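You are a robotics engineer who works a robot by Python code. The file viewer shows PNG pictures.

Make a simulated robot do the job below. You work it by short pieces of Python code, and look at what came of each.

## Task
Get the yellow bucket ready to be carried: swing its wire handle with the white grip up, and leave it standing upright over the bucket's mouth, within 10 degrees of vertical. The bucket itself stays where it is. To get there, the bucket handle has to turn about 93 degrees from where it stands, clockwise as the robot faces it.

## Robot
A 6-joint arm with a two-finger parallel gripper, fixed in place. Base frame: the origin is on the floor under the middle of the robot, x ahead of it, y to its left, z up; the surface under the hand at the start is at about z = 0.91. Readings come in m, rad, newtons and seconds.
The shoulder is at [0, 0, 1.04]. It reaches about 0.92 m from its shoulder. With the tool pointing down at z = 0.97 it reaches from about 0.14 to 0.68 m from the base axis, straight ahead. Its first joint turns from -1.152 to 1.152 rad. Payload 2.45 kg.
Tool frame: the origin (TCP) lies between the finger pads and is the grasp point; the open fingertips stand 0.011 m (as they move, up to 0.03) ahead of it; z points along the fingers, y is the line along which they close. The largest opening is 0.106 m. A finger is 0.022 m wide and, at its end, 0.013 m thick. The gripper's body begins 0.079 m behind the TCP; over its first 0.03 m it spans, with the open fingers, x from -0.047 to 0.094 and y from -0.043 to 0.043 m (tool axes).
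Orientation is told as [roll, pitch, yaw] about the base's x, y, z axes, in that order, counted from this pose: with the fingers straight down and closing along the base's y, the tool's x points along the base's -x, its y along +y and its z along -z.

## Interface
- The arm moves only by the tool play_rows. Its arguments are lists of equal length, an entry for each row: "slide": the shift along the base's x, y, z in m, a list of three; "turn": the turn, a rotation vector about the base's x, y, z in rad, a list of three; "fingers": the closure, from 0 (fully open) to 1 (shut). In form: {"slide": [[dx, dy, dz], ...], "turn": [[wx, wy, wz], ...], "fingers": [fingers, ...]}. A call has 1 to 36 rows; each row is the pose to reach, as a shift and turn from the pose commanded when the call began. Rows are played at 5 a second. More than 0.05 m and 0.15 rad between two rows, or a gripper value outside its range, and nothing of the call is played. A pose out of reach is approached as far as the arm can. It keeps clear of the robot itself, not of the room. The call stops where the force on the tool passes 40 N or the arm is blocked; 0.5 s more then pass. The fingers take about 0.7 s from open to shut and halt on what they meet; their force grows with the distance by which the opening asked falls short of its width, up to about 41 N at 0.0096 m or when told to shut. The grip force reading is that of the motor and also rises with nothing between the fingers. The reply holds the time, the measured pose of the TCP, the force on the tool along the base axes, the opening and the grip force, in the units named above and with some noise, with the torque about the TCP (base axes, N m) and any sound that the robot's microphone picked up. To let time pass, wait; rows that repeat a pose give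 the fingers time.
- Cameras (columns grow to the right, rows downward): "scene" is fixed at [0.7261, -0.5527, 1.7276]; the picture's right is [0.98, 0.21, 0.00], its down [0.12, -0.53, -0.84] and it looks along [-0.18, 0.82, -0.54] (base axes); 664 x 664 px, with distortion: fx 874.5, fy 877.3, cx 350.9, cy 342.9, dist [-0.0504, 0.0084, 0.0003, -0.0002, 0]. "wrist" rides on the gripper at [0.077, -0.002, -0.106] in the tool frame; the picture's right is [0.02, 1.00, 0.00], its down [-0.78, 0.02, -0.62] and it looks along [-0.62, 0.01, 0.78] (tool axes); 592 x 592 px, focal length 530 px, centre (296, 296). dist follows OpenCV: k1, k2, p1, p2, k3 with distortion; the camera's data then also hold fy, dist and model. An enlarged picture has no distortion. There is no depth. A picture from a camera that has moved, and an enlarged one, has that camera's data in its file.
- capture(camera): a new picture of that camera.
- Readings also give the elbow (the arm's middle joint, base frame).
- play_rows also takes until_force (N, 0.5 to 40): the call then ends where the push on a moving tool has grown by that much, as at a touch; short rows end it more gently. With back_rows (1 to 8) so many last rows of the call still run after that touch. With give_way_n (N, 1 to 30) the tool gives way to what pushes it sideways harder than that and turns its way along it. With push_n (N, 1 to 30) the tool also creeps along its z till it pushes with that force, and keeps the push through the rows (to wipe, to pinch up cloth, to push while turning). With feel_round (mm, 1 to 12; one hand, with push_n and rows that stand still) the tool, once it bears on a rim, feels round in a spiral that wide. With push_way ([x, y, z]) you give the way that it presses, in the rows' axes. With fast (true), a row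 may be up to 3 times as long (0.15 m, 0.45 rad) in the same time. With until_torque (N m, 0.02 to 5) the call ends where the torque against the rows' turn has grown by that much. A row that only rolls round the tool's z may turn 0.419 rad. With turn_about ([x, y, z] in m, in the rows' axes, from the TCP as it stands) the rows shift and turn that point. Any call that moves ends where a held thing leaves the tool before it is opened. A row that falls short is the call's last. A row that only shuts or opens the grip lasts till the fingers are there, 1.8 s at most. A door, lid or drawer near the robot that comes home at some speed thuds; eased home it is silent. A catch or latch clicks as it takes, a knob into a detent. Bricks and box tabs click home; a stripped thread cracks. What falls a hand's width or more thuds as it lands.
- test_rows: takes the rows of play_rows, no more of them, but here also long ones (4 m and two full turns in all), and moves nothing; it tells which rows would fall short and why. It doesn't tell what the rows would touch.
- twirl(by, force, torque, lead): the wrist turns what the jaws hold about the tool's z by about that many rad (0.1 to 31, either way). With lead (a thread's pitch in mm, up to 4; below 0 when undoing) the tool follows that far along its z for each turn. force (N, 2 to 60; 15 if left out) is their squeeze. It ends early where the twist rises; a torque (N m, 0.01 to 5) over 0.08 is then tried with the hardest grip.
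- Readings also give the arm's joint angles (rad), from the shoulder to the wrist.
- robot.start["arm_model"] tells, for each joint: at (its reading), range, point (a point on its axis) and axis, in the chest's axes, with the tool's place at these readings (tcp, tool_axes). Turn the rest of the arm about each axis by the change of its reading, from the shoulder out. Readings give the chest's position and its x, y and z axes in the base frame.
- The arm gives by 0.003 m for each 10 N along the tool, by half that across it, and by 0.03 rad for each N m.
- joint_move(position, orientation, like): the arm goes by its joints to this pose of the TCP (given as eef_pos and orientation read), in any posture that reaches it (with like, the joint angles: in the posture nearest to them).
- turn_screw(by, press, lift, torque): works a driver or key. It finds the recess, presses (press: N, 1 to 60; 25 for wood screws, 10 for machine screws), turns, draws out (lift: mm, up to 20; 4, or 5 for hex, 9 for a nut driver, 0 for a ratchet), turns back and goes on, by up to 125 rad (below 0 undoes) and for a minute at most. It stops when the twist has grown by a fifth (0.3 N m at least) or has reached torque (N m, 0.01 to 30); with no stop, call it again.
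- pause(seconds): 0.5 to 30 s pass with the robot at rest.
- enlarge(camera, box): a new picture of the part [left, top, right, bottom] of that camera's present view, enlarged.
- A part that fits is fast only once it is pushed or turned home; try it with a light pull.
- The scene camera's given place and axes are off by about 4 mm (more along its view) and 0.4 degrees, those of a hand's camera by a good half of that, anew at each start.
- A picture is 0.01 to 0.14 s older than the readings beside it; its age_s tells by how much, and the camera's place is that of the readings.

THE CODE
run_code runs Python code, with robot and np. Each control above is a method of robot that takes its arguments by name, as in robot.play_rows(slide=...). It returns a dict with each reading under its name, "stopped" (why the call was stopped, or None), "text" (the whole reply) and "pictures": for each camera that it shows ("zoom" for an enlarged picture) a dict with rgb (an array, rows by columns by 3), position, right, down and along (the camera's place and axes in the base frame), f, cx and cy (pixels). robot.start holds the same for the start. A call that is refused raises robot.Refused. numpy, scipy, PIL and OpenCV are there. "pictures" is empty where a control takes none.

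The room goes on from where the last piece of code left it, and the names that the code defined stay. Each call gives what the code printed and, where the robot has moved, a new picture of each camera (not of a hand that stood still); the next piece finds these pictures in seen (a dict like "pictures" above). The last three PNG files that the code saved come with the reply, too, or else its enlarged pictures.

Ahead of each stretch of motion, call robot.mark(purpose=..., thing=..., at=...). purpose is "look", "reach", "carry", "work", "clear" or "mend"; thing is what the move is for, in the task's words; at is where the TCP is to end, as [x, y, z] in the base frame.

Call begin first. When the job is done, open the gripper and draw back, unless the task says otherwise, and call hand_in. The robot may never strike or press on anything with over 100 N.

Request:
begin()

```text
The code runs in /workdir/runs/start0.
time: 0.0
eef_pos: [0.4986, -0.1167, 1.2292]
orientation: [0.001, -0.001, 0.0]
contact_force: [-0.2, 0.0, 0.1]
ft_torque: [0.0, 0.01, -0.01]
grip_width: 0.1062
grip_force: 0.1
joint angles: [0.23, 0.567, 0.0, 1.018, 0.0, 1.571, -0.23]
elbow: [0.1621, -0.0363, 1.3018]
chest position: [0.0003, 0.0009, 1.0404]
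chest axes: [[1.0, 0.0, 0.0], [0.0, 1.0, 0.0], [0.0, 0.0, 1.0]]
at 0 s; pictures: scene, wrist
```

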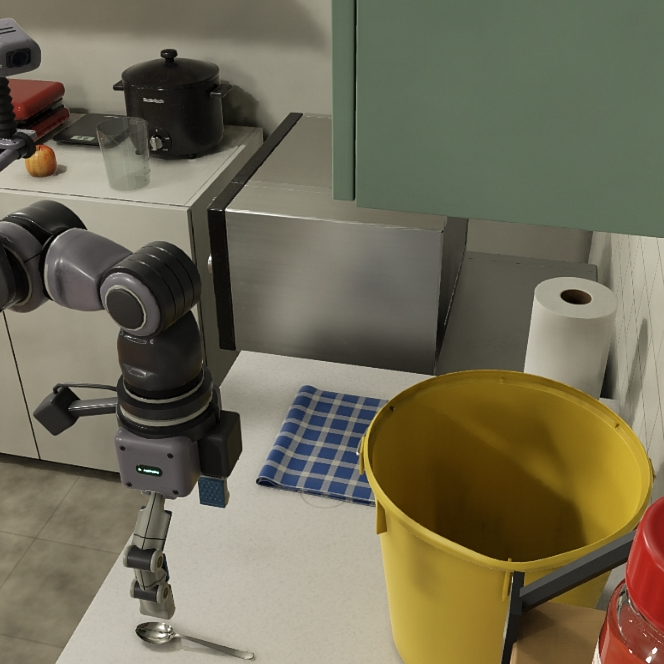

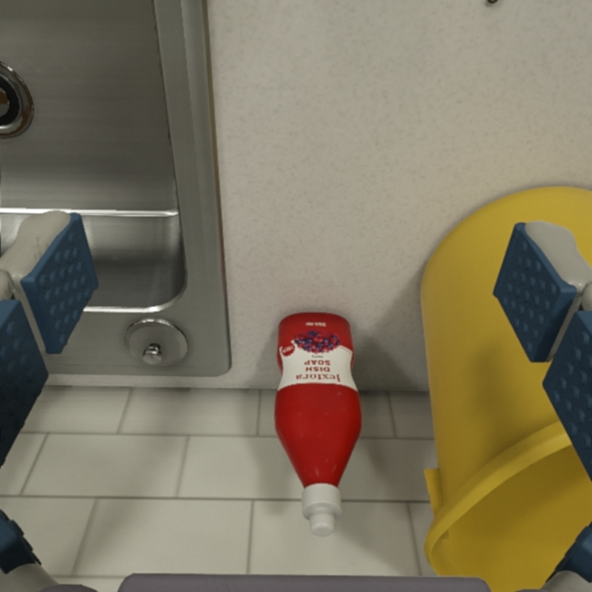

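```python
print(robot.start.keys())
print(robot.start['arm_model'])
for k,v in robot.start['pictures'].items():
    print(k,{a:b for a,b in v.items() if a!='rgb'})
z=robot.enlarge(camera='scene',box=[340,340,664,664])
z2=robot.enlarge(camera='wrist',box=[392,392,592,592])
```

```text
dict_keys(['stopped', 'text', 'time', 'eef_pos', 'orientation', 'contact_force', 'ft_torque', 'grip_width', 'grip_force', 'joint angles', 'elbow', 'chest position', 'chest axes', 'pictures', 'arm_model'])
{'at': [0.22969, 0.56741, 0.0, 1.01735, 0.0, 1.5708, -0.22969], 'range': [[-1.11701, 1.11701], [-0.90757, 1.46608], [0.0, 0.0], [0.48869, 2.9147], [-2.86234, 2.86234], [-2.00713, 2.00713], [-3.00197, 3.00197]], 'point': [[0.0, 0.0, -0.115], [0.0, 0.0, 0.0], [0.049, -0.0114, 0.0789], [0.1633, -0.0382, 0.2631], [0.4019, -0.0939, 0.4145], [0.4992, -0.1167, 0.4145], [0.4992, -0.1167, 0.3505]], 'axis': [[0.0, 0.0, -1.0], [0.0, 0.0, 0.0], [0.0, 0.0, 0.0], [0.0, 0.0, 0.0], [0.9738, -0.2276, 0.0], [0.2276, 0.9738, 0.0], [0.0, -0.0001, -1.0]], 'slides': [False, False, False, False, False, False, False], 'tcp': [0.4992, -0.1167, 0.1885], 'tool_axes': [[-1.0, 0.0, 0.0], [-0.0001, 1.0, -0.0001], [0.0, -0.0001, -1.0]]}
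scene {'position': array([ 0.7261, -0.5527,  1.7276]), 'right': array([0.977 , 0.2133, 0.    ]), 'down': array([ 0.1162, -0.5323, -0.8385]), 'along': array([-0.1788,  0.8193, -0.5448]), 'f': 874.5, 'cx': 350.9, 'cy': 342.9, 'fy': 877.3, 'dist': array([-0.0504,  0.0084,  0.0003, -0.0002,  0.    ]), 'model': 'radial', 'age_s': 0.073}
wrist {'position': array([ 0.4214, -0.1192,  1.3344]), 'right': array([-2.000e-02,  9.998e-01,  5.000e-04]), 'down': array([0.7825, 0.0152, 0.6224]), 'along': array([ 0.6223,  0.0129, -0.7827]), 'f': 530.5, 'cx': 296.0, 'cy': 296.0, 'age_s': 0.022}
at 0 s; pictures: 002_zoom.png, 003_zoom.png
```

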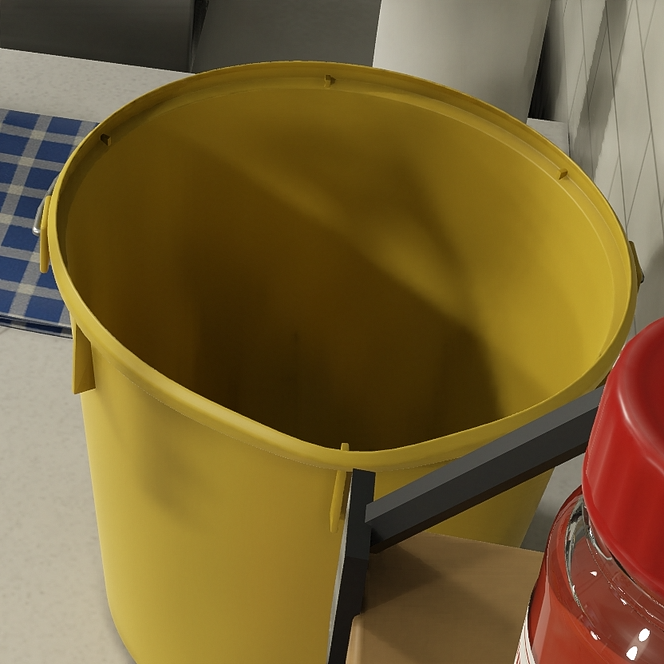

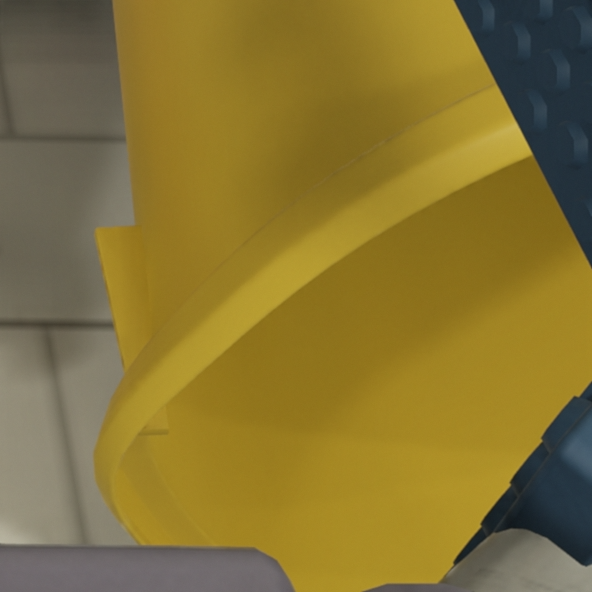

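```python
z=robot.enlarge(camera='scene',box=[340,400,440,500])
z2=robot.enlarge(camera='scene',box=[584,420,664,500])
z3=robot.enlarge(camera='scene',box=[400,300,620,520])
for zz in (z,z2,z3):
    print({a:b for a,b in zz['pictures']['zoom'].items() if a!='rgb'})
```

```text
{'position': array([ 0.7261, -0.5527,  1.7276]), 'right': array([0.977 , 0.2133, 0.    ]), 'down': array([ 0.1162, -0.5323, -0.8385]), 'along': array([-0.1788,  0.8193, -0.5448]), 'f': 5796.4, 'cx': 72.0, 'cy': -376.7, 'age_s': 0.073}
{'position': array([ 0.7261, -0.5527,  1.7276]), 'right': array([0.977 , 0.2133, 0.    ]), 'down': array([ 0.1162, -0.5323, -0.8385]), 'along': array([-0.1788,  0.8193, -0.5448]), 'f': 7110.2, 'cx': -1903.0, 'cy': -623.3, 'age_s': 0.073}
{'position': array([ 0.7261, -0.5527,  1.7276]), 'right': array([0.977 , 0.2133, 0.    ]), 'down': array([ 0.1162, -0.5323, -0.8385]), 'along': array([-0.1788,  0.8193, -0.5448]), 'f': 2617.2, 'cx': -147.0, 'cy': 130.3, 'age_s': 0.073}
at 0 s; pictures: 004_zoom.png, 005_zoom.png, 006_zoom.png
```

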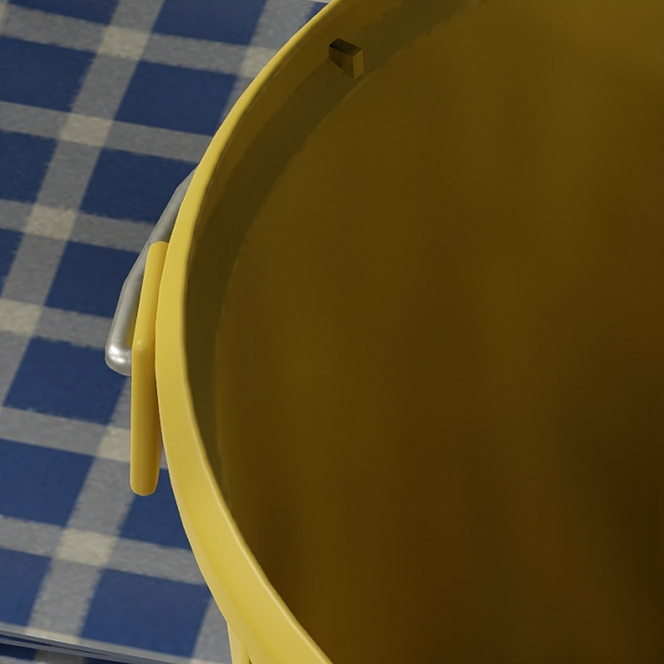

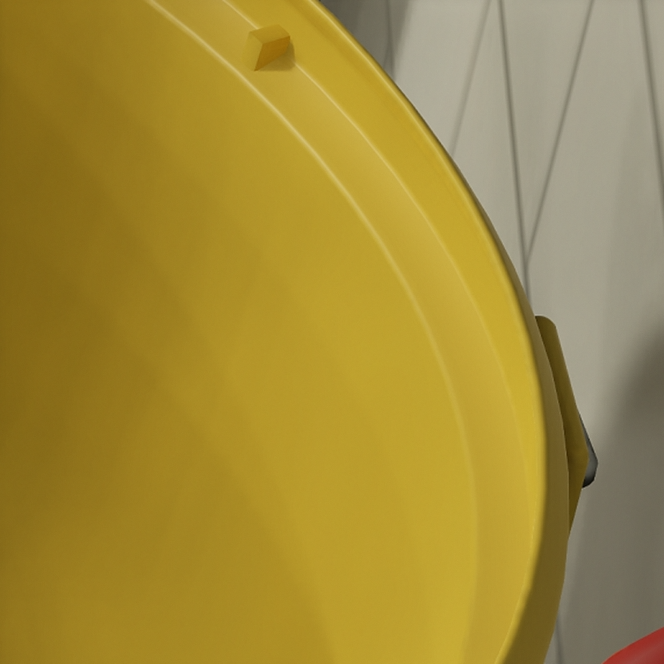

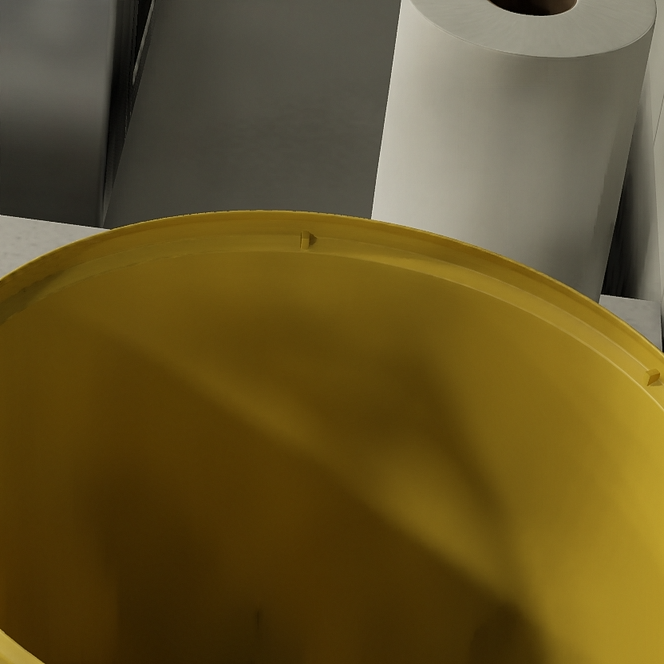

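```python
import cv2
from PIL import Image, ImageDraw
def ray(c,u,v):
    if 'dist' in c:
        K=np.array([[c['f'],0,c['cx']],[0,c['fy'],c['cy']],[0,0,1]])
        x,y=cv2.undistortPoints(np.array([[[u,v]]],float),K,np.array(c['dist']))[0,0]
    else:
        x,y=(u-c['cx'])/c['f'],(v-c['cy'])/c['f']
    d=x*c['right']+y*c['down']+c['along']
    return np.array(c['position']),d/np.linalg.norm(d)
def atz(c,u,v,z):
    o,d=ray(c,u,v); return o+d*(z-o[2])/d[2]
def proj(c,P):
    P=np.atleast_2d(P)-c['position']
    x=P@c['right'];y=P@c['down'];z=P@c['along']
    x=x/z;y=y/z
    if 'dist' in c:
        k1,k2,p1,p2,k3=c['dist'];r2=x*x+y*y
        s=1+k1*r2+k2*r2*r2
        x,y=x*s+2*p1*x*y+p2*(r2+2*x*x),y*s+p1*(r2+2*y*y)+2*p2*x*y
        return np.c_[c['f']*x+c['cx'],c['fy']*y+c['cy']]
    return np.c_[c['f']*x+c['cx'],c['f']*y+c['cy']]
def tri(rs):
    A=np.zeros((3,3));b=np.zeros(3)
    for o,d in rs:
        M=np.eye(3)-np.outer(d,d);A+=M;b+=M@o
    p=np.linalg.solve(A,b)
    return p,[np.linalg.norm(np.cross(p-o,d)) for o,d in rs]
S0=robot.start['pictures']['scene'];W0=robot.start['pictures']['wrist']
zs=robot.enlarge(camera='scene',box=[340,340,664,664])['pictures']['zoom']
zw=robot.enlarge(camera='wrist',box=[392,392,592,592])['pictures']['zoom']
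zE1=z['pictures']['zoom'];zE2=z2['pictures']['zoom']
print('notch',tri([ray(zs,345,444),ray(zw,167,432)]))
print('rib',tri([ray(zs,333,531),ray(zw,96,228)]))
for h in (1.15,1.18,1.2,1.22):
    print(h,atz(zE1,120,360,h),atz(zE2,590,470,h))
    print([atz(zs,*p,h).round(3) for p in [(54,230),(320,63),(632,280),(350,452),(150,365)]])
print('bottom',[atz(W0,*p,0.91).round(3) for p in [(422,285),(440,243),(480,207),(520,191),(555,186),(590,189)]])
print('wall',atz(W0,250,390,0.91),atz(W0,420,392,0.91))
z4=robot.enlarge(camera='scene',box=[470,530,560,620])
```

```text
notch (array([ 0.7467853 , -0.01535617,  1.16904998]), [np.float64(0.001782100379157527), np.float64(0.0017821003791575125)])
rib (array([ 0.74642551, -0.02077305,  1.12047222]), [np.float64(0.0024403505903535763), np.float64(0.0024403505903536904)])
1.15 [0.58782    0.11538622 1.15      ] [0.88181074 0.14364386 1.15      ]
[array([0.596, 0.119, 1.15 ]), array([0.715, 0.295, 1.15 ]), array([0.877, 0.142, 1.15 ]), array([7.50e-01, 1.00e-03, 1.15e+00]), array([0.658, 0.035, 1.15 ])]
1.18 [0.59500213 0.08068645 1.18      ] [0.87372327 0.10747642 1.18      ]
[array([0.603, 0.084, 1.18 ]), array([0.716, 0.251, 1.18 ]), array([0.869, 0.106, 1.18 ]), array([ 0.749, -0.027,  1.18 ]), array([0.661, 0.004, 1.18 ])]
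1.2 [0.59979022 0.05755327 1.2       ] [0.86833162 0.08336479 1.2       ]
[array([0.607, 0.06 , 1.2  ]), array([0.716, 0.221, 1.2  ]), array([0.864, 0.082, 1.2  ]), array([ 0.748, -0.047,  1.2  ]), array([ 0.664, -0.016,  1.2  ])]
1.22 [0.60457831 0.03442009 1.22      ] [0.86293998 0.05925316 1.22      ]
[array([0.612, 0.037, 1.22 ]), array([0.717, 0.192, 1.22 ]), array([0.859, 0.058, 1.22 ]), array([ 0.747, -0.066,  1.22 ]), array([ 0.666, -0.036,  1.22 ])]
bottom [array([0.742, 0.014, 0.91 ]), array([0.692, 0.023, 0.91 ]), array([0.653, 0.052, 0.91 ]), array([0.636, 0.083, 0.91 ]), array([0.631, 0.113, 0.91 ]), array([0.633, 0.144, 0.91 ])]
wall [ 0.90274368 -0.16407235  0.91      ] [0.90235348 0.03875483 0.91      ]
at 0 s; pictures: 007_zoom.png, 008_zoom.png, 009_zoom.png
```

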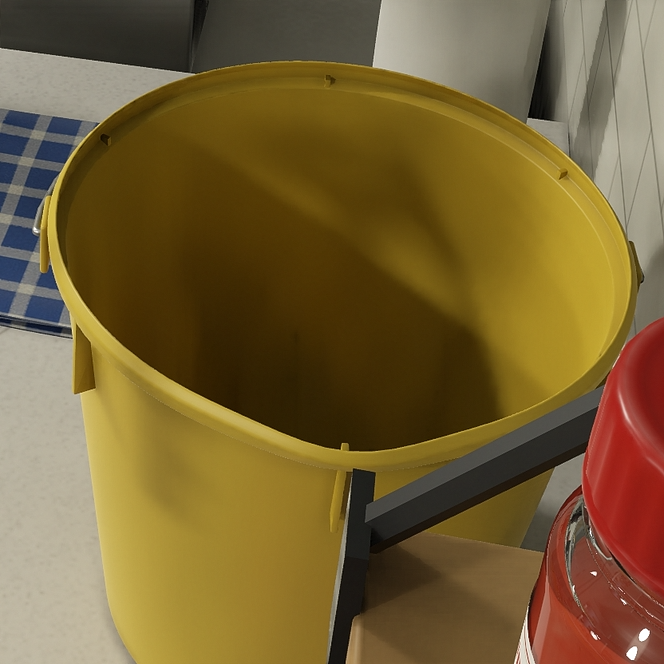

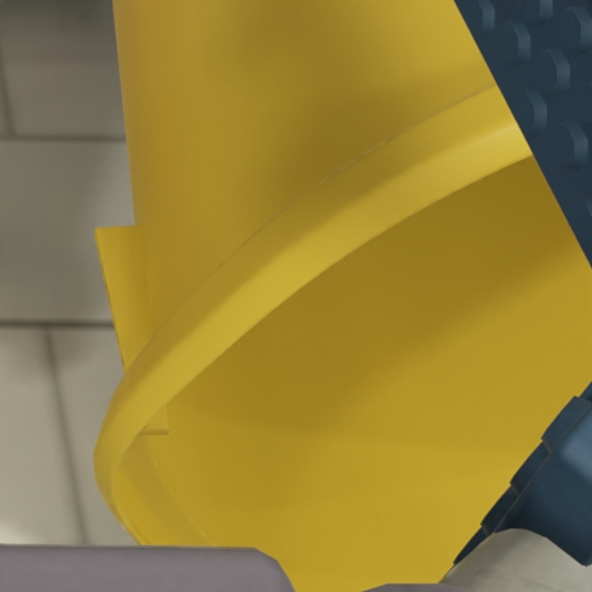

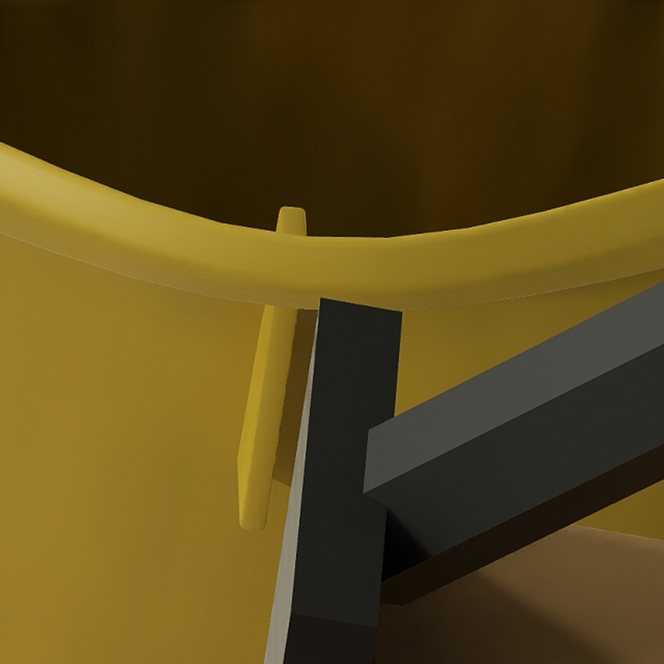

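```python
from scipy.spatial.transform import Rotation as Rot, Slerp
R_home=np.diag([-1.,1,-1])
def Rof(r): return Rot.from_euler('xyz',r['orientation']).as_matrix()@R_home
L1=np.hypot(np.hypot(.1633,.0382),.2631); fa=np.hypot(.4992,.1167)-np.hypot(.1633,.0382); fo=.4145-.2631
L2=np.hypot(fa,fo); off=np.arctan2(fo,fa)
def ik(p,R):
    w=p-0.226*R[:,2]-np.array([0,0,1.04])
    az=np.arctan2(w[1],w[0]); r=np.hypot(w[0],w[1]); d=np.hypot(r,w[2])
    a=np.arctan2(w[2],r)+np.arccos((L1**2+d*d-L2**2)/(2*L1*d))
    e=L1*np.array([np.cos(a),np.sin(a)]); b=np.arctan2(w[2]-e[1],r-e[0])-off
    F=Rot.from_euler('ZY',[az,-b]).as_matrix()
    T=np.c_[R[:,2],R[:,1],-R[:,0]]
    q=Rot.from_matrix(F.T@T).as_euler('XYX')
    return np.degrees(np.r_[-az,np.pi/2-a,b,q]).round(0), (w+[0,0,1.04]).round(3)
def frame(zt,xt):
    zt=np.array(zt,float);zt/=np.linalg.norm(zt);xt=np.array(xt,float);xt-=zt*(xt@zt);xt/=np.linalg.norm(xt)
    return np.c_[xt,np.cross(zt,xt),zt]
p0=np.array(robot.start['eef_pos']);R0=Rof(robot.start)
camT={k:R0.T@(W0[k]-(p0 if k=='position' else 0)) for k in ('position','right','down','along')}
def wcam(p,R):
    c={k:R@v for k,v in camT.items()};c['position']=c['position']+p;c.update(f=530.5,cx=296,cy=296);return c
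print(ik(p0,R0))
o,d=ray(S0,334,199)
cands=[o+d*(zz-o[2])/d[2] for zz in (1.33,1.36,1.39,1.42,1.45,1.48)]
print(np.round(cands,3))
print('counter edge',atz(S0,240,351,.91),atz(S0,60,660,.91),'towel roll top',[atz(S0,575,297,h).round(3) for h in (1.14,1.19)])
a=np.radians(-17)
Rg=frame([np.cos(a),np.sin(a),0],[np.sin(a),-np.cos(a),0])
sl=Slerp([0,1],Rot.from_matrix([R0,Rg]))
for s,p in [(0.25,[.48,0,1.24]),(0.5,[.47,.12,1.24]),(0.6,[.47,.18,1.24]),(0.75,[.5,.25,1.21]),(1,[.58,.3,1.16])]:
    R=sl(s).as_matrix();c=wcam(np.array(p),R)
    print(s,ik(np.array(p),R),c['position'].round(2),c['along'].round(2))
    print(proj(c,[[.72,.27,1.155],[.591,.1,1.163],[.878,.128,1.163],[.903,.1,1.43],[.903,.3,1.35]]).round(0).tolist())
```

```text
(array([ 13.,  32.,   0.,   0.,  90., -13.]), array([ 0.498, -0.117,  1.455]))
[[ 0.514  0.329  1.33 ]
 [ 0.53   0.262  1.36 ]
 [ 0.546  0.196  1.39 ]
 [ 0.562  0.129  1.42 ]
 [ 0.578  0.063  1.45 ]
 [ 0.594 -0.004  1.48 ]]
counter edge [0.2796498  0.61229138 0.91      ] [ 0.27947297 -0.02171473  0.91      ] towel roll top [array([0.804, 0.506, 1.14 ]), array([0.797, 0.416, 1.19 ])]
0.25 (array([ -9.,  11.,  -8., -21.,  69.,  -0.]), array([0.417, 0.066, 1.447])) [0.38 0.01 1.32] [ 0.8  -0.04 -0.6 ]
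[[626.0, 560.0], [490.0, 383.0], [360.0, 529.0], [195.0, 915.0], [491.0, 887.0]]
0.5 (array([-33.,   6., -17., -50.,  65.,  22.]), array([0.34 , 0.223, 1.394])) [0.35 0.12 1.29] [ 0.93  0.01 -0.37]
[[415.0, 450.0], [308.0, 221.0], [240.0, 348.0], [-10.0, 532.0], [213.0, 623.0]]
0.6 (array([-42.,   9., -21., -61.,  68.,  29.]), array([0.316, 0.288, 1.366])) [0.35 0.18 1.28] [ 0.96  0.06 -0.29]
[[362.0, 366.0], [268.0, 95.0], [221.0, 252.0], [-43.0, 380.0], [155.0, 502.0]]
0.75 (array([-48.,  19., -31., -78.,  69.,  38.]), array([0.315, 0.353, 1.289])) [0.37 0.23 1.23] [ 0.97  0.16 -0.16]
[[315.0, 258.0], [231.0, -146.0], [214.0, 112.0], [-87.0, 180.0], [93.0, 354.0]]
1 (array([ -45.,   33.,  -46., -111.,   71.,   50.]), array([0.364, 0.366, 1.16 ])) [0.46 0.26 1.16] [ 0.93  0.37 -0.01]
[[308.0, 118.0], [309.0, -1237.0], [295.0, -126.0], [-103.0, -173.0], [60.0, 140.0]]
at 0 s; pictures: none, as the robot has not moved
```

```python
cmd_p=p0.copy();cmd_R=R0.copy()
def rows(Ps,Rs,fs):
    return dict(slide=[(np.array(p)-cmd_p).tolist() for p in Ps],turn=[Rot.from_matrix(R@cmd_R.T).as_rotvec().tolist() for R in Rs],fingers=[float(f) for f in fs])
def play(Ps,Rs,fs,**k):
    global cmd_p,cmd_R
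    r=robot.play_rows(**rows(Ps,Rs,fs),**k)
    if r['stopped']: cmd_p=np.array(r['eef_pos']);cmd_R=Rof(r)
    else: cmd_p=np.array(Ps[-1]);cmd_R=Rs[-1]
    print(r['text']);return r
R1=Rot.from_euler('y',-9,degrees=True).as_matrix()@sl(0.6).as_matrix()
p1=np.array([.48,.2,1.24])
n=14;ss=np.linspace(0,1,n+1)[1:];ss=0.5*ss+0.5*(3*ss**2-2*ss**3)
s1=Slerp([0,1],Rot.from_matrix([R0,R1]))
Ps=[p0+(p1-p0)*s for s in ss];Rs=[s1(s).as_matrix() for s in ss]
for p,R in zip(Ps,Rs): print(ik(p,R))
t=robot.test_rows(**rows(Ps,Rs,[0]*n));print(t['text'])
```

```text
(array([ 11.,  29.,  -2.,  -2.,  86., -12.]), array([ 0.49 , -0.095,  1.455]))
(array([  8.,  25.,  -3.,  -4.,  82., -11.]), array([ 0.48 , -0.067,  1.455]))
(array([ 4., 21., -5., -7., 77., -8.]), array([ 0.466, -0.034,  1.453]))
(array([ -0.,  17.,  -7., -12.,  73.,  -5.]), array([0.451, 0.003, 1.449]))
(array([ -6.,  14.,  -8., -17.,  69.,  -0.]), array([0.435, 0.042, 1.444]))
(array([-11.,  11., -10., -23.,  66.,   5.]), array([0.417, 0.082, 1.436]))
(array([-17.,   9., -12., -30.,  63.,  12.]), array([0.399, 0.121, 1.426]))
(array([-23.,   8., -14., -38.,  62.,  18.]), array([0.381, 0.159, 1.414]))
(array([-28.,   7., -16., -45.,  62.,  24.]), array([0.364, 0.193, 1.401]))
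(array([-33.,   7., -18., -52.,  63.,  29.]), array([0.349, 0.225, 1.387]))
(array([-37.,   8., -20., -58.,  64.,  34.]), array([0.335, 0.252, 1.373]))
(array([-40.,   9., -22., -63.,  66.,  37.]), array([0.324, 0.275, 1.36 ]))
(array([-43.,  10., -23., -67.,  67.,  40.]), array([0.315, 0.294, 1.349]))
(array([-45.,  11., -25., -70.,  68.,  41.]), array([0.308, 0.308, 1.34 ]))
every row is in reach
at 0 s; pictures: scene, wrist
```

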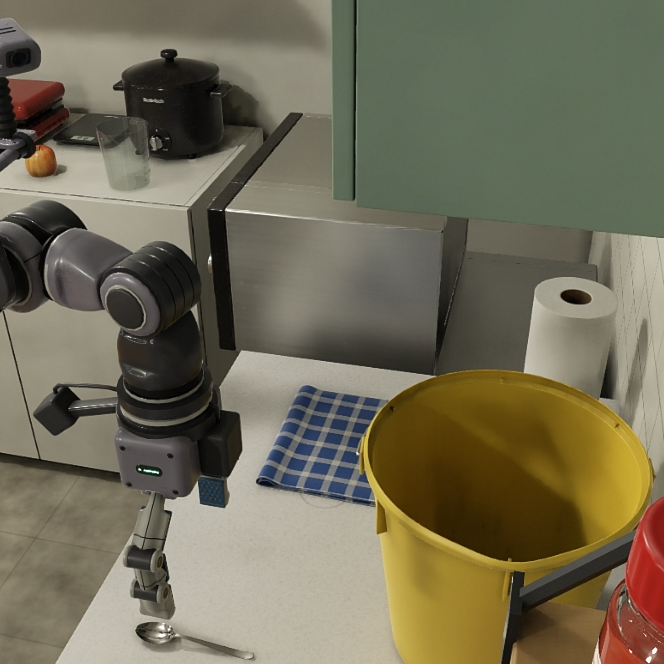

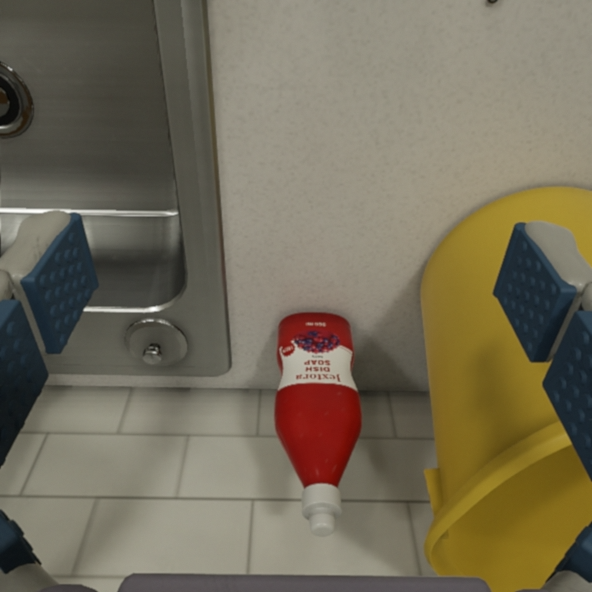

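```python
robot.mark(purpose='reach',thing='bucket handle',at=p1.tolist())
r1=play(Ps,Rs,[0]*n)
```

```text
time: 3.3
eef_pos: [0.4794, 0.1984, 1.2401]
orientation: [-1.077, -0.366, 0.818]
contact_force: [0.0, 0.0, 0.3]
ft_torque: [0.04, 0.0, -0.03]
grip_width: 0.1062
grip_force: 0.0
joint angles: [-0.784, 0.152, 0.0, 1.602, -1.103, 1.368, 0.309]
elbow: [0.0345, 0.0329, 1.3475]
joints allow a turn about the tool's z of: [2.618, -3.316]
chest position: [0.0003, 0.0009, 1.0404]
chest axes: [[1.0, 0.0, 0.0], [0.0, 1.0, 0.0], [0.0, 0.0, 1.0]]
at 3 s; pictures: scene, wrist
```

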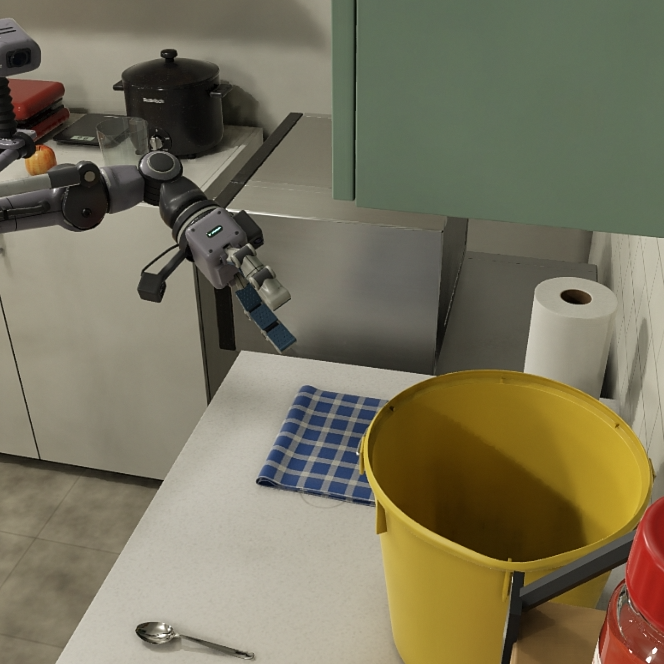

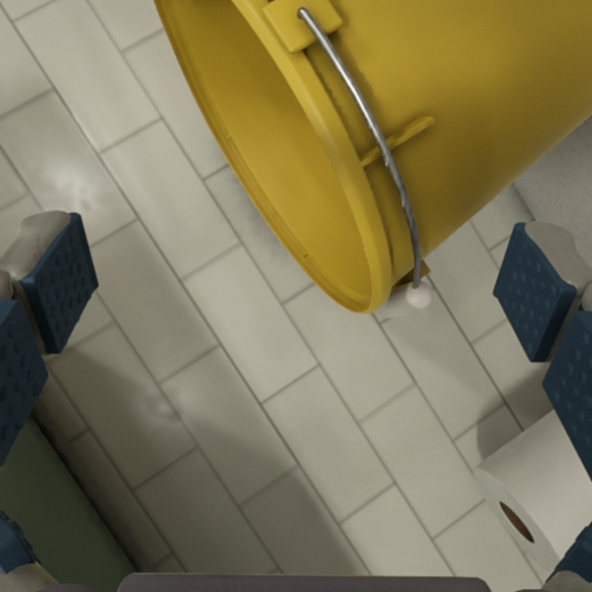

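```python
W1=seen['wrist'];S1=seen['scene']
print({a:b for a,b in W1.items() if a!='rgb'})
zg=robot.enlarge(camera='wrist',box=[350,230,460,340])['pictures']['zoom']
ze=robot.enlarge(camera='wrist',box=[250,0,360,110])['pictures']['zoom']
zc=robot.enlarge(camera='wrist',box=[0,372,220,592])['pictures']['zoom']
```

```text
{'position': array([0.3509, 0.1975, 1.2591]), 'right': array([-0.1445,  0.5387, -0.83  ]), 'down': array([0.0252, 0.8406, 0.5412]), 'along': array([ 0.9892,  0.0572, -0.135 ]), 'f': 530.5, 'cx': 296.0, 'cy': 296.0, 'age_s': 0.03}
at 3 s; pictures: 014_zoom.png, 015_zoom.png, 016_zoom.png
```

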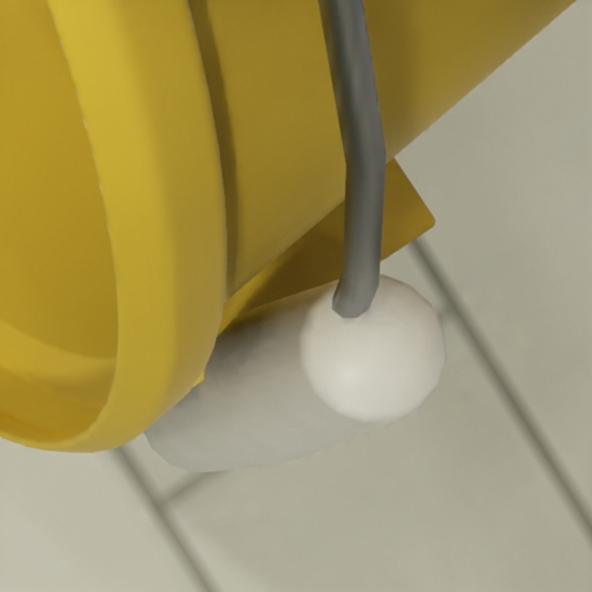

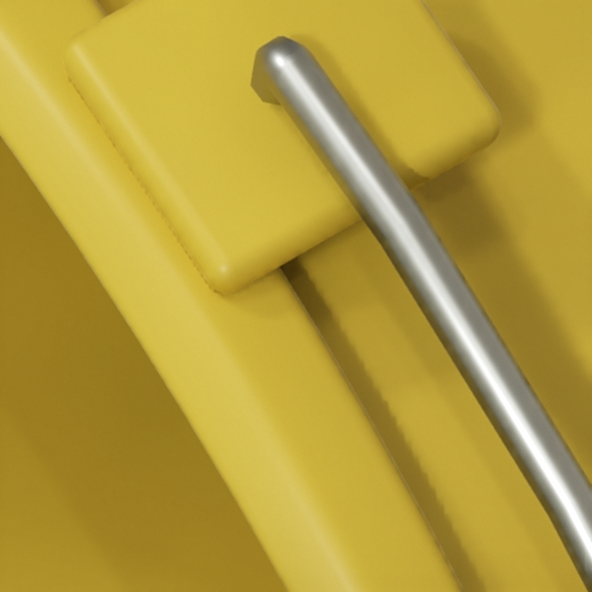

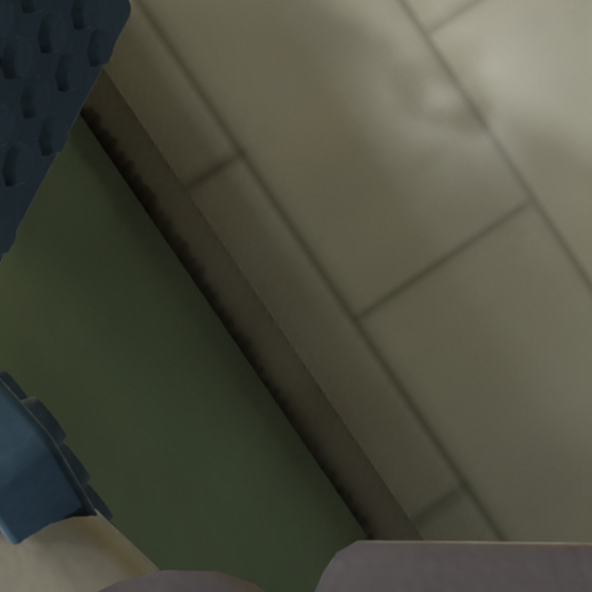

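```python
def atx(c,u,v,x):
    o,d=ray(c,u,v); return o+d*(x-o[0])/d[0]
print('cab underside',atx(zc,82,115,.903),atx(zc,365,538,.903),atx(zc,82,115,.88))
print('near pivot bend',tri([ray(zE1,119,358),ray(ze,282,58)]))
print('ear corner top +y',tri([ray(zE1,156,244),ray(ze,222,282)]))
print('ear corner top -y',tri([ray(zE1,142,345),ray(ze,75,50)]))
from scipy.optimize import least_squares
# rim top inner edge points
ptsS=[(zE1,186,320),(zE1,192,430),(zE1,235,540),(zE1,300,635),(zE1,215,165),(zE1,270,70),(zE2,330,25),(zE2,440,170),(zE2,520,330),(zE2,543,450),(zE2,520,630)]
z3p=z3['pictures']['zoom']
ptsS+=[(z3p,100,236),(z3p,270,212),(z3p,450,242),(z3p,600,308)]
ptsW=[(zg,52,10),(zg,90,150),(zg,117,300),(zg,108,400),(zg,70,440),(zg,10,432),(ze,0,135),(ze,160,360),(ze,285,588),(W1,157,5),(W1,212,130),(W1,270,225)]
def res(q):
    out=[]
    th=np.linspace(0,2*np.pi,4000)
    C=np.c_[q[0]+q[3]*np.cos(th),q[1]+q[3]*np.sin(th),0*th+q[2]]
    for c,u,v in ptsS+ptsW:
        o,d=ray(c,u,v);out.append(np.linalg.norm(np.cross(C-o,d),axis=1).min())
    return out
f=least_squares(res,[.735,.115,1.175,.132],diff_step=1e-4);print(f.x,np.round(f.fun*1000,1))
for x in (.66,.67,.68,.69): print('grip near',atx(zg,373,349,x))
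for x in (.75,.76,.77,.78): print('grip far',atx(zg,198,416,x))
print('dia',144/zg['f']*0.345, 'wire',47/ze['f']*.25)
for zz in (1.15,1.155,1.16): print('far pivot',atz(zE2,586,472,zz), atz(zE1,119,358,zz))
print('roll top',tri([ray(S0,575,297),ray(W1,516,521)]))
```

```text
cab underside [0.903      0.18493552 1.46683255] [0.903      0.37251445 1.46883405] [0.88       0.18545895 1.45817859]
near pivot bend (array([0.58779118, 0.10552731, 1.15551697]), [np.float64(0.0029839494387313903), np.float64(0.0029839494387314744)])
ear corner top +y (array([0.59130514, 0.11758999, 1.16886294]), [np.float64(0.0025999363728206387), np.float64(0.002599936372820782)])
ear corner top -y (array([0.59363876, 0.09408314, 1.16846062]), [np.float64(0.003022367574342244), np.float64(0.003022367574342126)])
[0.73408176 0.12116986 1.1742995  0.13588665] [1.1 0.4 0.6 0.9 0.5 1.5 0.2 0.5 0.1 0.3 0.5 1.6 2.1 0.8 0.8 0.3 0.2 0.4
 1.  1.8 1.9 1.1 1.5 0.6 1.4 1.4 1.6]
grip near [0.66       0.25591254 1.15265016]
grip near [0.67      0.2578023 1.1492063]
grip near [0.68       0.25969207 1.14576243]
grip near [0.69       0.26158183 1.14231857]
grip far [0.75       0.26668466 1.14929255]
grip far [0.76       0.26841817 1.14654117]
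grip far [0.77       0.27015169 1.14378979]
grip far [0.78       0.27188521 1.14103842]
dia 0.017399831885682265 wire 0.0041152984029139816
far pivot [0.88131321 0.14316902 1.15      ] [0.58757345 0.11581338 1.15      ]
far pivot [0.87996961 0.13714522 1.155     ] [0.58877261 0.11002639 1.155     ]
far pivot [0.878626   0.13112142 1.16      ] [0.58997177 0.1042394  1.16      ]
roll top (array([0.80404457, 0.50512109, 1.1394516 ]), [np.float64(0.0008479219697425809), np.float64(0.0008479219697425056)])
at 3 s; pictures: none, as the robot has not moved
```

```python
zw1=robot.enlarge(camera='wrist',box=[200,0,530,330])['pictures']['zoom']
zf=robot.enlarge(camera='scene',box=[120,140,340,360])['pictures']['zoom']
def resW(q):
    out=[]
    for c,u,v in ptsW:
        P=atz(c,u,v,1.172);out.append(np.hypot(*(P[:2]-q[:2]))-q[2])
    return out
fw=least_squares(resW,[.735,.12,.135]);print(fw.x,np.round(fw.fun*1000,1))
def resS(q):
    return [np.hypot(*(atz(c,u,v,1.175)[:2]-q[:2]))-q[2] for c,u,v in ptsS]
fs_=least_squares(resS,[.735,.12,.135]);print(fs_.x,np.round(fs_.fun*1000,1))
print(atx(ze,282,58,.588))
```

```text
[0.73875747 0.11651386 0.13800538] [-0.5 -1.   0.   1.   1.8  1.7 -1.3  0.5 -1.9  4.4 -3.  -1.7]
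[0.73373848 0.12249001 0.13584493] [-1.2 -0.1  0.  -0.1 -0.1  0.7 -0.7 -1.1  0.   0.6  1.3  0.5  1.3 -0.8
 -0.4]
[0.588      0.10298505 1.15296554]
at 3 s; pictures: 017_zoom.png, 018_zoom.png
```

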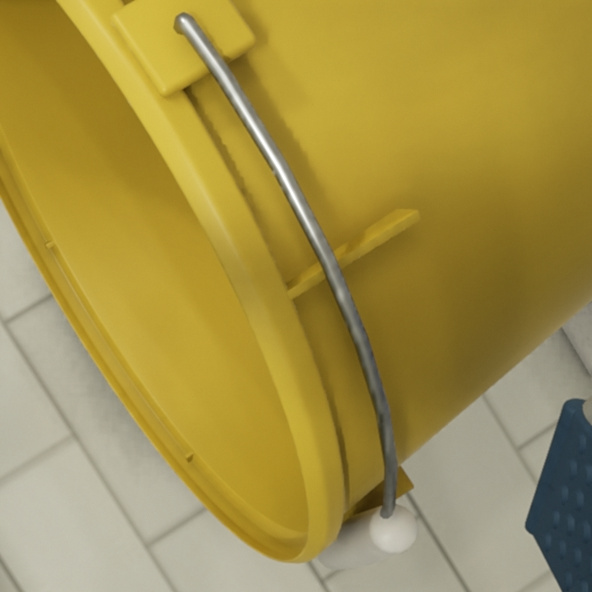

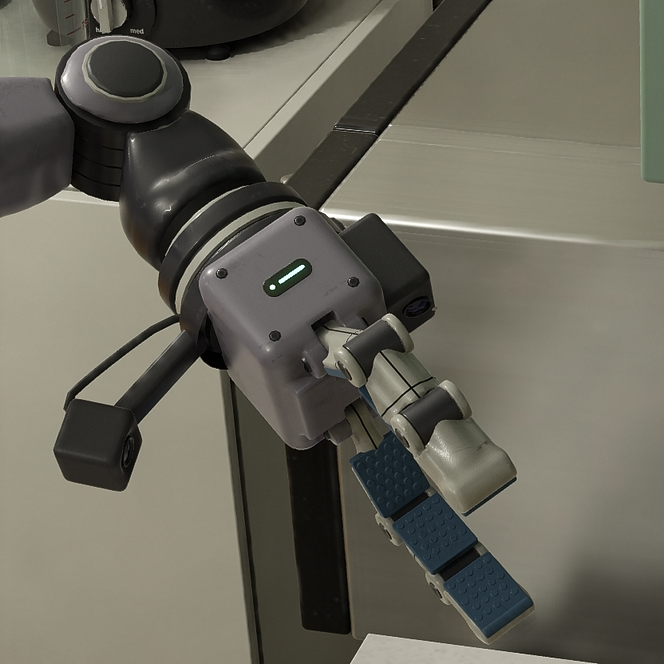

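```python
yaw=np.radians(5.5)
A=np.array([np.cos(yaw),np.sin(yaw),0]);B=np.array([-np.sin(yaw),np.cos(yaw),0]);Z=np.array([0,0,1.])
Cw=np.array([.588,.103,1.153])+A*0.146
def onplane(c,u,v,C,ang):
    e=B*np.cos(ang)+Z*np.sin(ang);n=np.cross(A,e);o,d=ray(c,u,v);P=o+d*((C-o)@n)/(d@n)
    return np.array([(P-C)@A,(P-C)@e,np.linalg.norm(P-C)]).round(4)
for ang in (-2,-3,-4):
    print(ang)
    for uv in [(184,21),(240,100),(290,185),(333,268),(365,355),(387,440),(388,505),(393,529)]:
        print('  ',onplane(zw1,*uv,Cw,np.radians(ang)))
    print('  far',onplane(zg,198,416,Cw,np.radians(ang)))
Rm=Rof(r1);pm=np.array(r1['eef_pos'])
def toolpt(c,u,v,y):
    o,d=ray(c,u,v);o=Rm.T@(o-pm);d=Rm.T@d;return (o+d*(y-o[1])/d[1]).round(4)
print('pad',[toolpt(W1,*uv,.053) for uv in [(516,224),(494,292),(530,361),(567,290)]])
print('pad s',[toolpt(zf,*uv,.053) for uv in [(532,603),(485,638),(443,585),(490,553)]])
print('box',[toolpt(zf,*uv,-.012) for uv in [(348,213),(430,275),(55,420),(60,478),(125,490),(135,415)]])
```

```text
-2
   [-0.1457  0.0002  0.1457]
   [-0.1451  0.0251  0.1472]
   [-0.1396  0.0491  0.148 ]
   [-0.1312  0.072   0.1497]
   [-0.1147  0.0949  0.1489]
   [-0.0903  0.1188  0.1492]
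   [-0.0558  0.1379  0.1488]
   [-0.0452  0.1467  0.1535]
  far [0.0363 0.1479 0.1523]
-3
   [-0.1457  0.0002  0.1457]
   [-0.1442  0.0248  0.1463]
   [-0.1378  0.0486  0.1461]
   [-0.1285  0.0715  0.1471]
   [-0.1108  0.0947  0.1457]
   [-0.0849  0.1189  0.1461]
   [-0.0489  0.1385  0.1468]
   [-0.0376  0.1475  0.1522]
  far [0.0459 0.1487 0.1557]
-4
   [-0.1457  0.0002  0.1457]
   [-0.1433  0.0244  0.1454]
   [-0.1361  0.0481  0.1443]
   [-0.1258  0.0711  0.1445]
   [-0.1069  0.0945  0.1427]
   [-0.0796  0.1191  0.1432]
   [-0.0419  0.1391  0.1452]
   [-0.0298  0.1483  0.1513]
  far [0.0557 0.1496 0.1597]
pad [array([0.0135, 0.053 , 0.0012]), array([-0.0065,  0.053 ,  0.0012]), array([-0.0053,  0.053 , -0.0245]), array([ 0.0157,  0.053 , -0.0266])]
pad s [array([-0.0181,  0.053 ,  0.0098]), array([0.004 , 0.053 , 0.0097]), array([ 0.003,  0.053, -0.017]), array([-0.0185,  0.053 , -0.0161])]
box [array([-0.048 , -0.012 , -0.1317]), array([-0.0554, -0.012 , -0.092 ]), array([ 0.0831, -0.012 , -0.1298]), array([ 0.0946, -0.012 , -0.1099]), array([ 0.0797, -0.012 , -0.0916]), array([ 0.0601, -0.012 , -0.1134])]
at 3 s; pictures: none, as the robot has not moved
```

```python
zl=robot.enlarge(camera='wrist',box=[0,200,170,370])['pictures']['zoom']
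zr=robot.enlarge(camera='wrist',box=[422,200,592,370])['pictures']['zoom']
print('padL',[toolpt(W1,*uv,-.053) for uv in [(80,214),(98,286),(61,352),(20,280)]])
print(camT)
```

```text
padL [array([ 0.0067, -0.053 ,  0.0136]), array([-0.0159, -0.053 ,  0.013 ]), array([-0.0138, -0.053 , -0.0155]), array([ 0.0113, -0.053 , -0.0207])]
{'position': array([ 0.07709476, -0.00239472, -0.10527959]), 'right': array([1.99994900e-02, 9.99800020e-01, 4.79800347e-04]), 'down': array([-0.78312201,  0.01582161, -0.62160168]), 'along': array([-0.62151699,  0.01211667,  0.78333442])}
at 3 s; pictures: 019_zoom.png, 020_zoom.png
```

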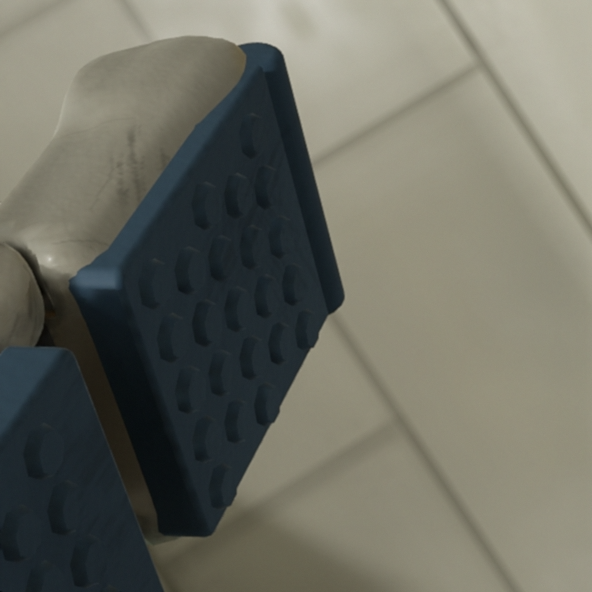

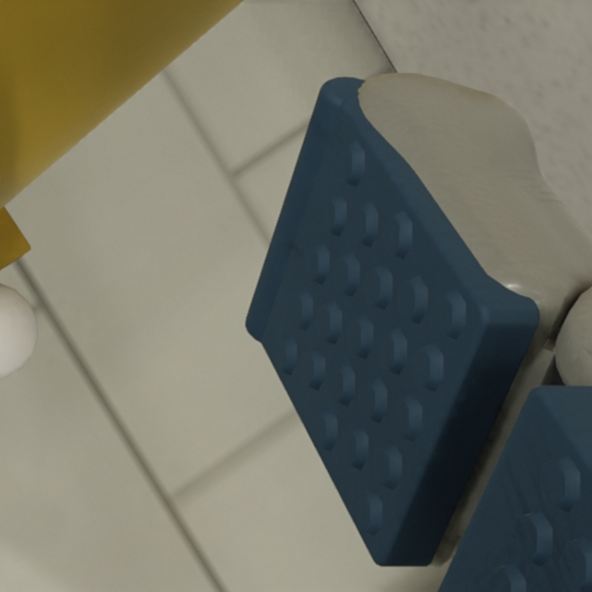

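```python
camT0={k:v.copy() for k,v in camT.items()}
def nrm(c,u,v): return np.array([(u-c['cx'])/c['f'],(v-c['cy'])/c['f']])
obs=[(-1,1,0,nrm(zl,254,135)),(1,1,0,nrm(zr,355,163)),(-1,1,1,nrm(zl,155,284)),(1,1,1,nrm(zr,453,314)),(-1,-1,0,nrm(zl,312,330)),(1,-1,0,nrm(zr,287,357)),(-1,-1,1,nrm(zl,227,486)),(1,-1,1,nrm(zr,371,513))]
def rc(q):
    dR=Rot.from_rotvec(q[3:6]).as_matrix();M=dR@np.c_[camT0['right'],camT0['down'],camT0['along']];o=camT0['position']+q[:3]
    out=[]
    for sy,sx,iz,m in obs:
        P=M.T@(np.array([sx*q[6],sy*q[9+iz],q[7+iz]])-o);out+=list((P[:2]/P[2]-m)/0.001)
    out+=list(q[:3]/0.0025)+list(q[3:6]/0.004)+[(q[9]-.0531)/.0005,(q[10]-.0531)/.0005]
    return out
fc=least_squares(rc,[0,0,0,0,0,0,.007,.003,-.015,.053,.053]);print(fc.x.round(4),np.round(fc.fun,1))
dR=Rot.from_rotvec(fc.x[3:6]).as_matrix()
def fix(c,r):
    R=Rof(r);c=dict(c);c['position']=c['position']+R@fc.x[:3]
    for k in ('right','down','along'): c[k]=R@dR@R.T@c[k]
    return c
print(tri([ray(zE1,119,358),ray(fix(ze,r1),282,58)]),atx(fix(ze,r1),282,58,.588))
C=np.array([.588,.103,1.156])+A*.146
def pose(th,s,rho,phi=np.radians(8),t=0):
    e=B*np.cos(th)+Z*np.sin(th);tn=np.cross(A,e)
    return C+A*s+e*rho+tn*t, frame(A*np.cos(phi)-e*np.sin(phi),-e)
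p2,R2=pose(np.radians(-3),-.125,.168)
print(p2,R2.round(2))
```

```text
[-0.0008  0.0004 -0.      0.0018 -0.0024 -0.0005  0.0084 -0.0001 -0.0167
  0.0529  0.0534] [ 0.5 -0.1 -0.5  0.3  0.5 -0.6 -0.2 -0.1 -0.7  0.5  0.6 -0.6 -0.5  0.6
  0.2  0.2 -0.3  0.2 -0.   0.4 -0.6 -0.1 -0.4  0.5]
(array([0.58812517, 0.10618809, 1.15576239]), [np.float64(0.002257406549605087), np.float64(0.0022574065496051786)]) [0.588      0.10438009 1.15396195]
[0.5928233  0.27201014 1.14720756] [[-0.04  0.01  1.  ]
 [-1.   -0.05 -0.04]
 [ 0.05 -1.    0.01]]
at 3 s; pictures: none, as the robot has not moved
```

```python
C=np.array([.588,.1045,1.1545])+A*.146
p2,R2=pose(np.radians(-3),-.12,.166)
n=8;ss=np.linspace(0,1,n+1)[1:];ss=0.5*ss+0.5*(3*ss**2-2*ss**3)
s2=Slerp([0,1],Rot.from_matrix([R1,R2]))
pc=np.array([.52,.27,1.165])
Ps=[(1-s)**2*p1+2*s*(1-s)*pc+s*s*p2 for s in ss];Rs=[s2(s).as_matrix() for s in ss]
fs=[0.64*s for s in ss]
t=robot.test_rows(**rows(Ps,Rs,fs));print(t['text'])
if 'every row' in t['text']:
    robot.mark(purpose='reach',thing='bucket handle',at=p2.tolist())
    r2=play(Ps,Rs,fs)
```

```text
every row is in reach
time: 5.3
eef_pos: [0.5984, 0.2727, 1.1451]
orientation: [-1.578, 0.055, 1.523]
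contact_force: [-0.1, -0.4, -0.6]
ft_torque: [-0.01, 0.02, -0.07]
grip_width: 0.0385
grip_force: 0.1
joint angles: [-0.649, 0.466, 0.0, 2.229, -1.581, 0.696, -0.047]
elbow: [0.1098, 0.0889, 1.32]
joints allow a turn about the tool's z of: [2.967, -2.967]
chest position: [0.0003, 0.0009, 1.0404]
chest axes: [[1.0, 0.0, 0.0], [0.0, 1.0, 0.0], [0.0, 0.0, 1.0]]
at 5 s; pictures: scene, wrist
```

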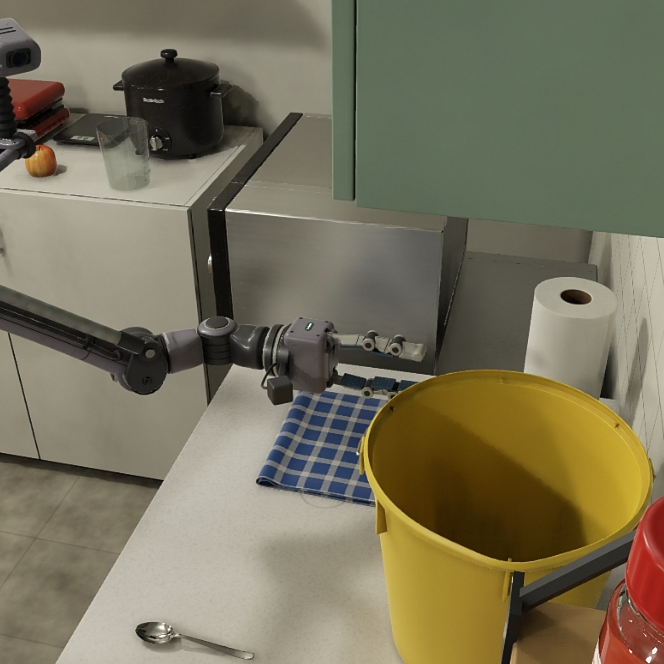

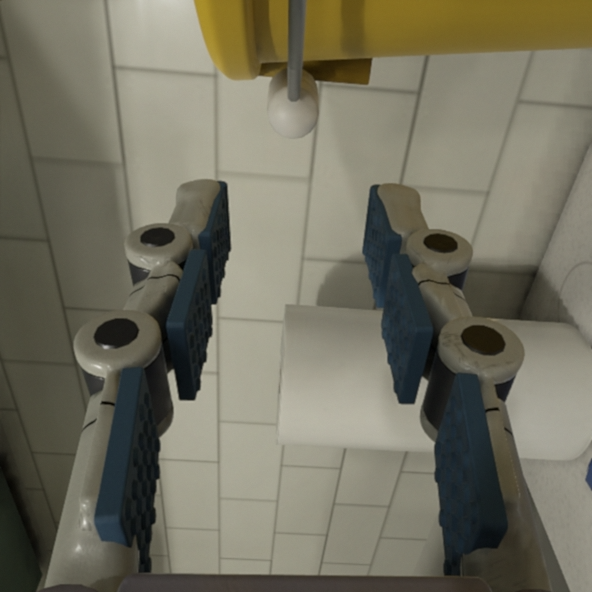

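```python
W2=seen['wrist']
e2=robot.enlarge(camera='wrist',box=[190,0,390,200]);zg2=e2['pictures']['zoom']
e3=robot.enlarge(camera='wrist',box=[190,150,410,370]);zp2=e3['pictures']['zoom']
print(e2['text'])
def hf(P): 
    d=P-C;return np.array([d@A,d@B,d@Z]).round(4)
P,e=tri([ray(W2,292.5,114),ray(zg,373,349)]);print(P,e,hf(P))
P,e=tri([ray(fix(W2,r2),292.5,114),ray(fix(zg,r1),373,349)]);print(P,e,hf(P))
P,e=tri([ray(fix(W2,r2),369,84),ray(fix(zg,r1),435,223)]);print('rib',P,e,hf(P))
o,d=ray(fix(W2,r2),243,79.5);print('rim r',abs(np.cross((C-o),d)[2])/np.hypot(*d[:2]))
print(W2['position'],wcam(cmd_p,cmd_R)['position'])
Rm=np.c_[W2['right'],W2['down'],W2['along']]@np.c_[camT['right'],camT['down'],camT['along']].T;pm=W2['position']-Rm@camT['position']
print(pm,cmd_p)
print('pad',[toolpt(fix(W2,r2),*uv,y) for uv,y in [((227,183),-.0192),((371,186),.0192),((231,243),-.0192),((363,247),.0192)]])
```

```text
2.96 times; it has an f, cx and cy of its own
[0.67921357 0.25855274 1.14645518] [np.float64(0.0010313658986555872), np.float64(0.0010313658986556091)] [-0.0404  0.1446 -0.008 ]
[0.68180647 0.2603807  1.14631218] [np.float64(0.0007531212191830619), np.float64(0.0007531212191831199)] [-0.0377  0.1462 -0.0082]
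rib [0.72651097 0.25900629 1.11400549] [np.float64(0.0009052165455130691), np.float64(0.0009052165455132198)] [ 0.0067  0.1405 -0.0405]
rim r 0.13930282067067962
[0.4892 0.1999 1.1492] [0.48942938 0.19978107 1.1514324 ]
[0.597899   0.27188851 1.14326851] [0.59799171 0.27200131 1.14581223]
pad [array([ 0.0118, -0.0192,  0.0231]), array([0.011 , 0.0192, 0.0244]), array([-0.0071, -0.0192,  0.0231]), array([-0.0093,  0.0192,  0.0258])]
at 5 s; pictures: 024_zoom.png, 025_zoom.png
```

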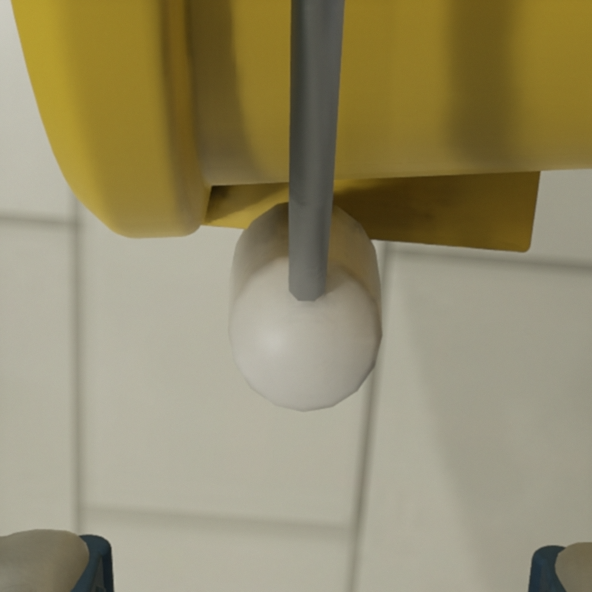

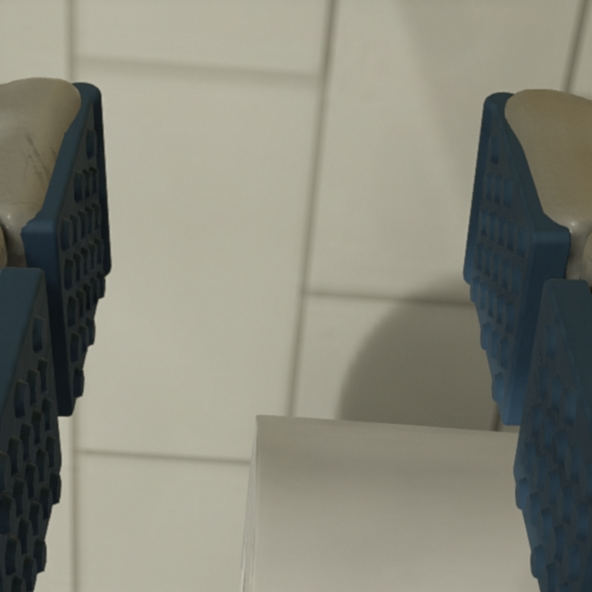

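```python
th0=np.radians(-3.1)
n=5;ss=np.linspace(0,1,n+1)[1:]
PR=[pose(th0,-.12+(.12-.053)*s,.166+(.155-.166)*s,t=0.002*s) for s in ss]
robot.mark(purpose='reach',thing='bucket handle',at=PR[-1][0].tolist())
r3=play([a for a,b in PR],[b for a,b in PR],[0.64+0.06*s for s in ss],until_force=3)
print(cmd_p)
```

```text
time: 8.4
eef_pos: [0.6659, 0.2667, 1.1481]
orientation: [-1.577, 0.051, 1.524]
contact_force: [-0.6, 0.4, 0.1]
ft_torque: [0.04, -0.01, 0.0]
grip_width: 0.0324
grip_force: 0.1
joint angles: [-0.564, 0.599, 0.0, 2.126, -1.578, 0.611, -0.045]
elbow: [0.1499, 0.092, 1.2954]
joints allow a turn about the tool's z of: [2.967, -2.967]
chest position: [0.0003, 0.0009, 1.0404]
chest axes: [[1.0, 0.0, 0.0], [0.0, 1.0, 0.0], [0.0, 0.0, 1.0]]
[0.66572713 0.26758195 1.14811486]
at 8 s; pictures: scene, wrist
```

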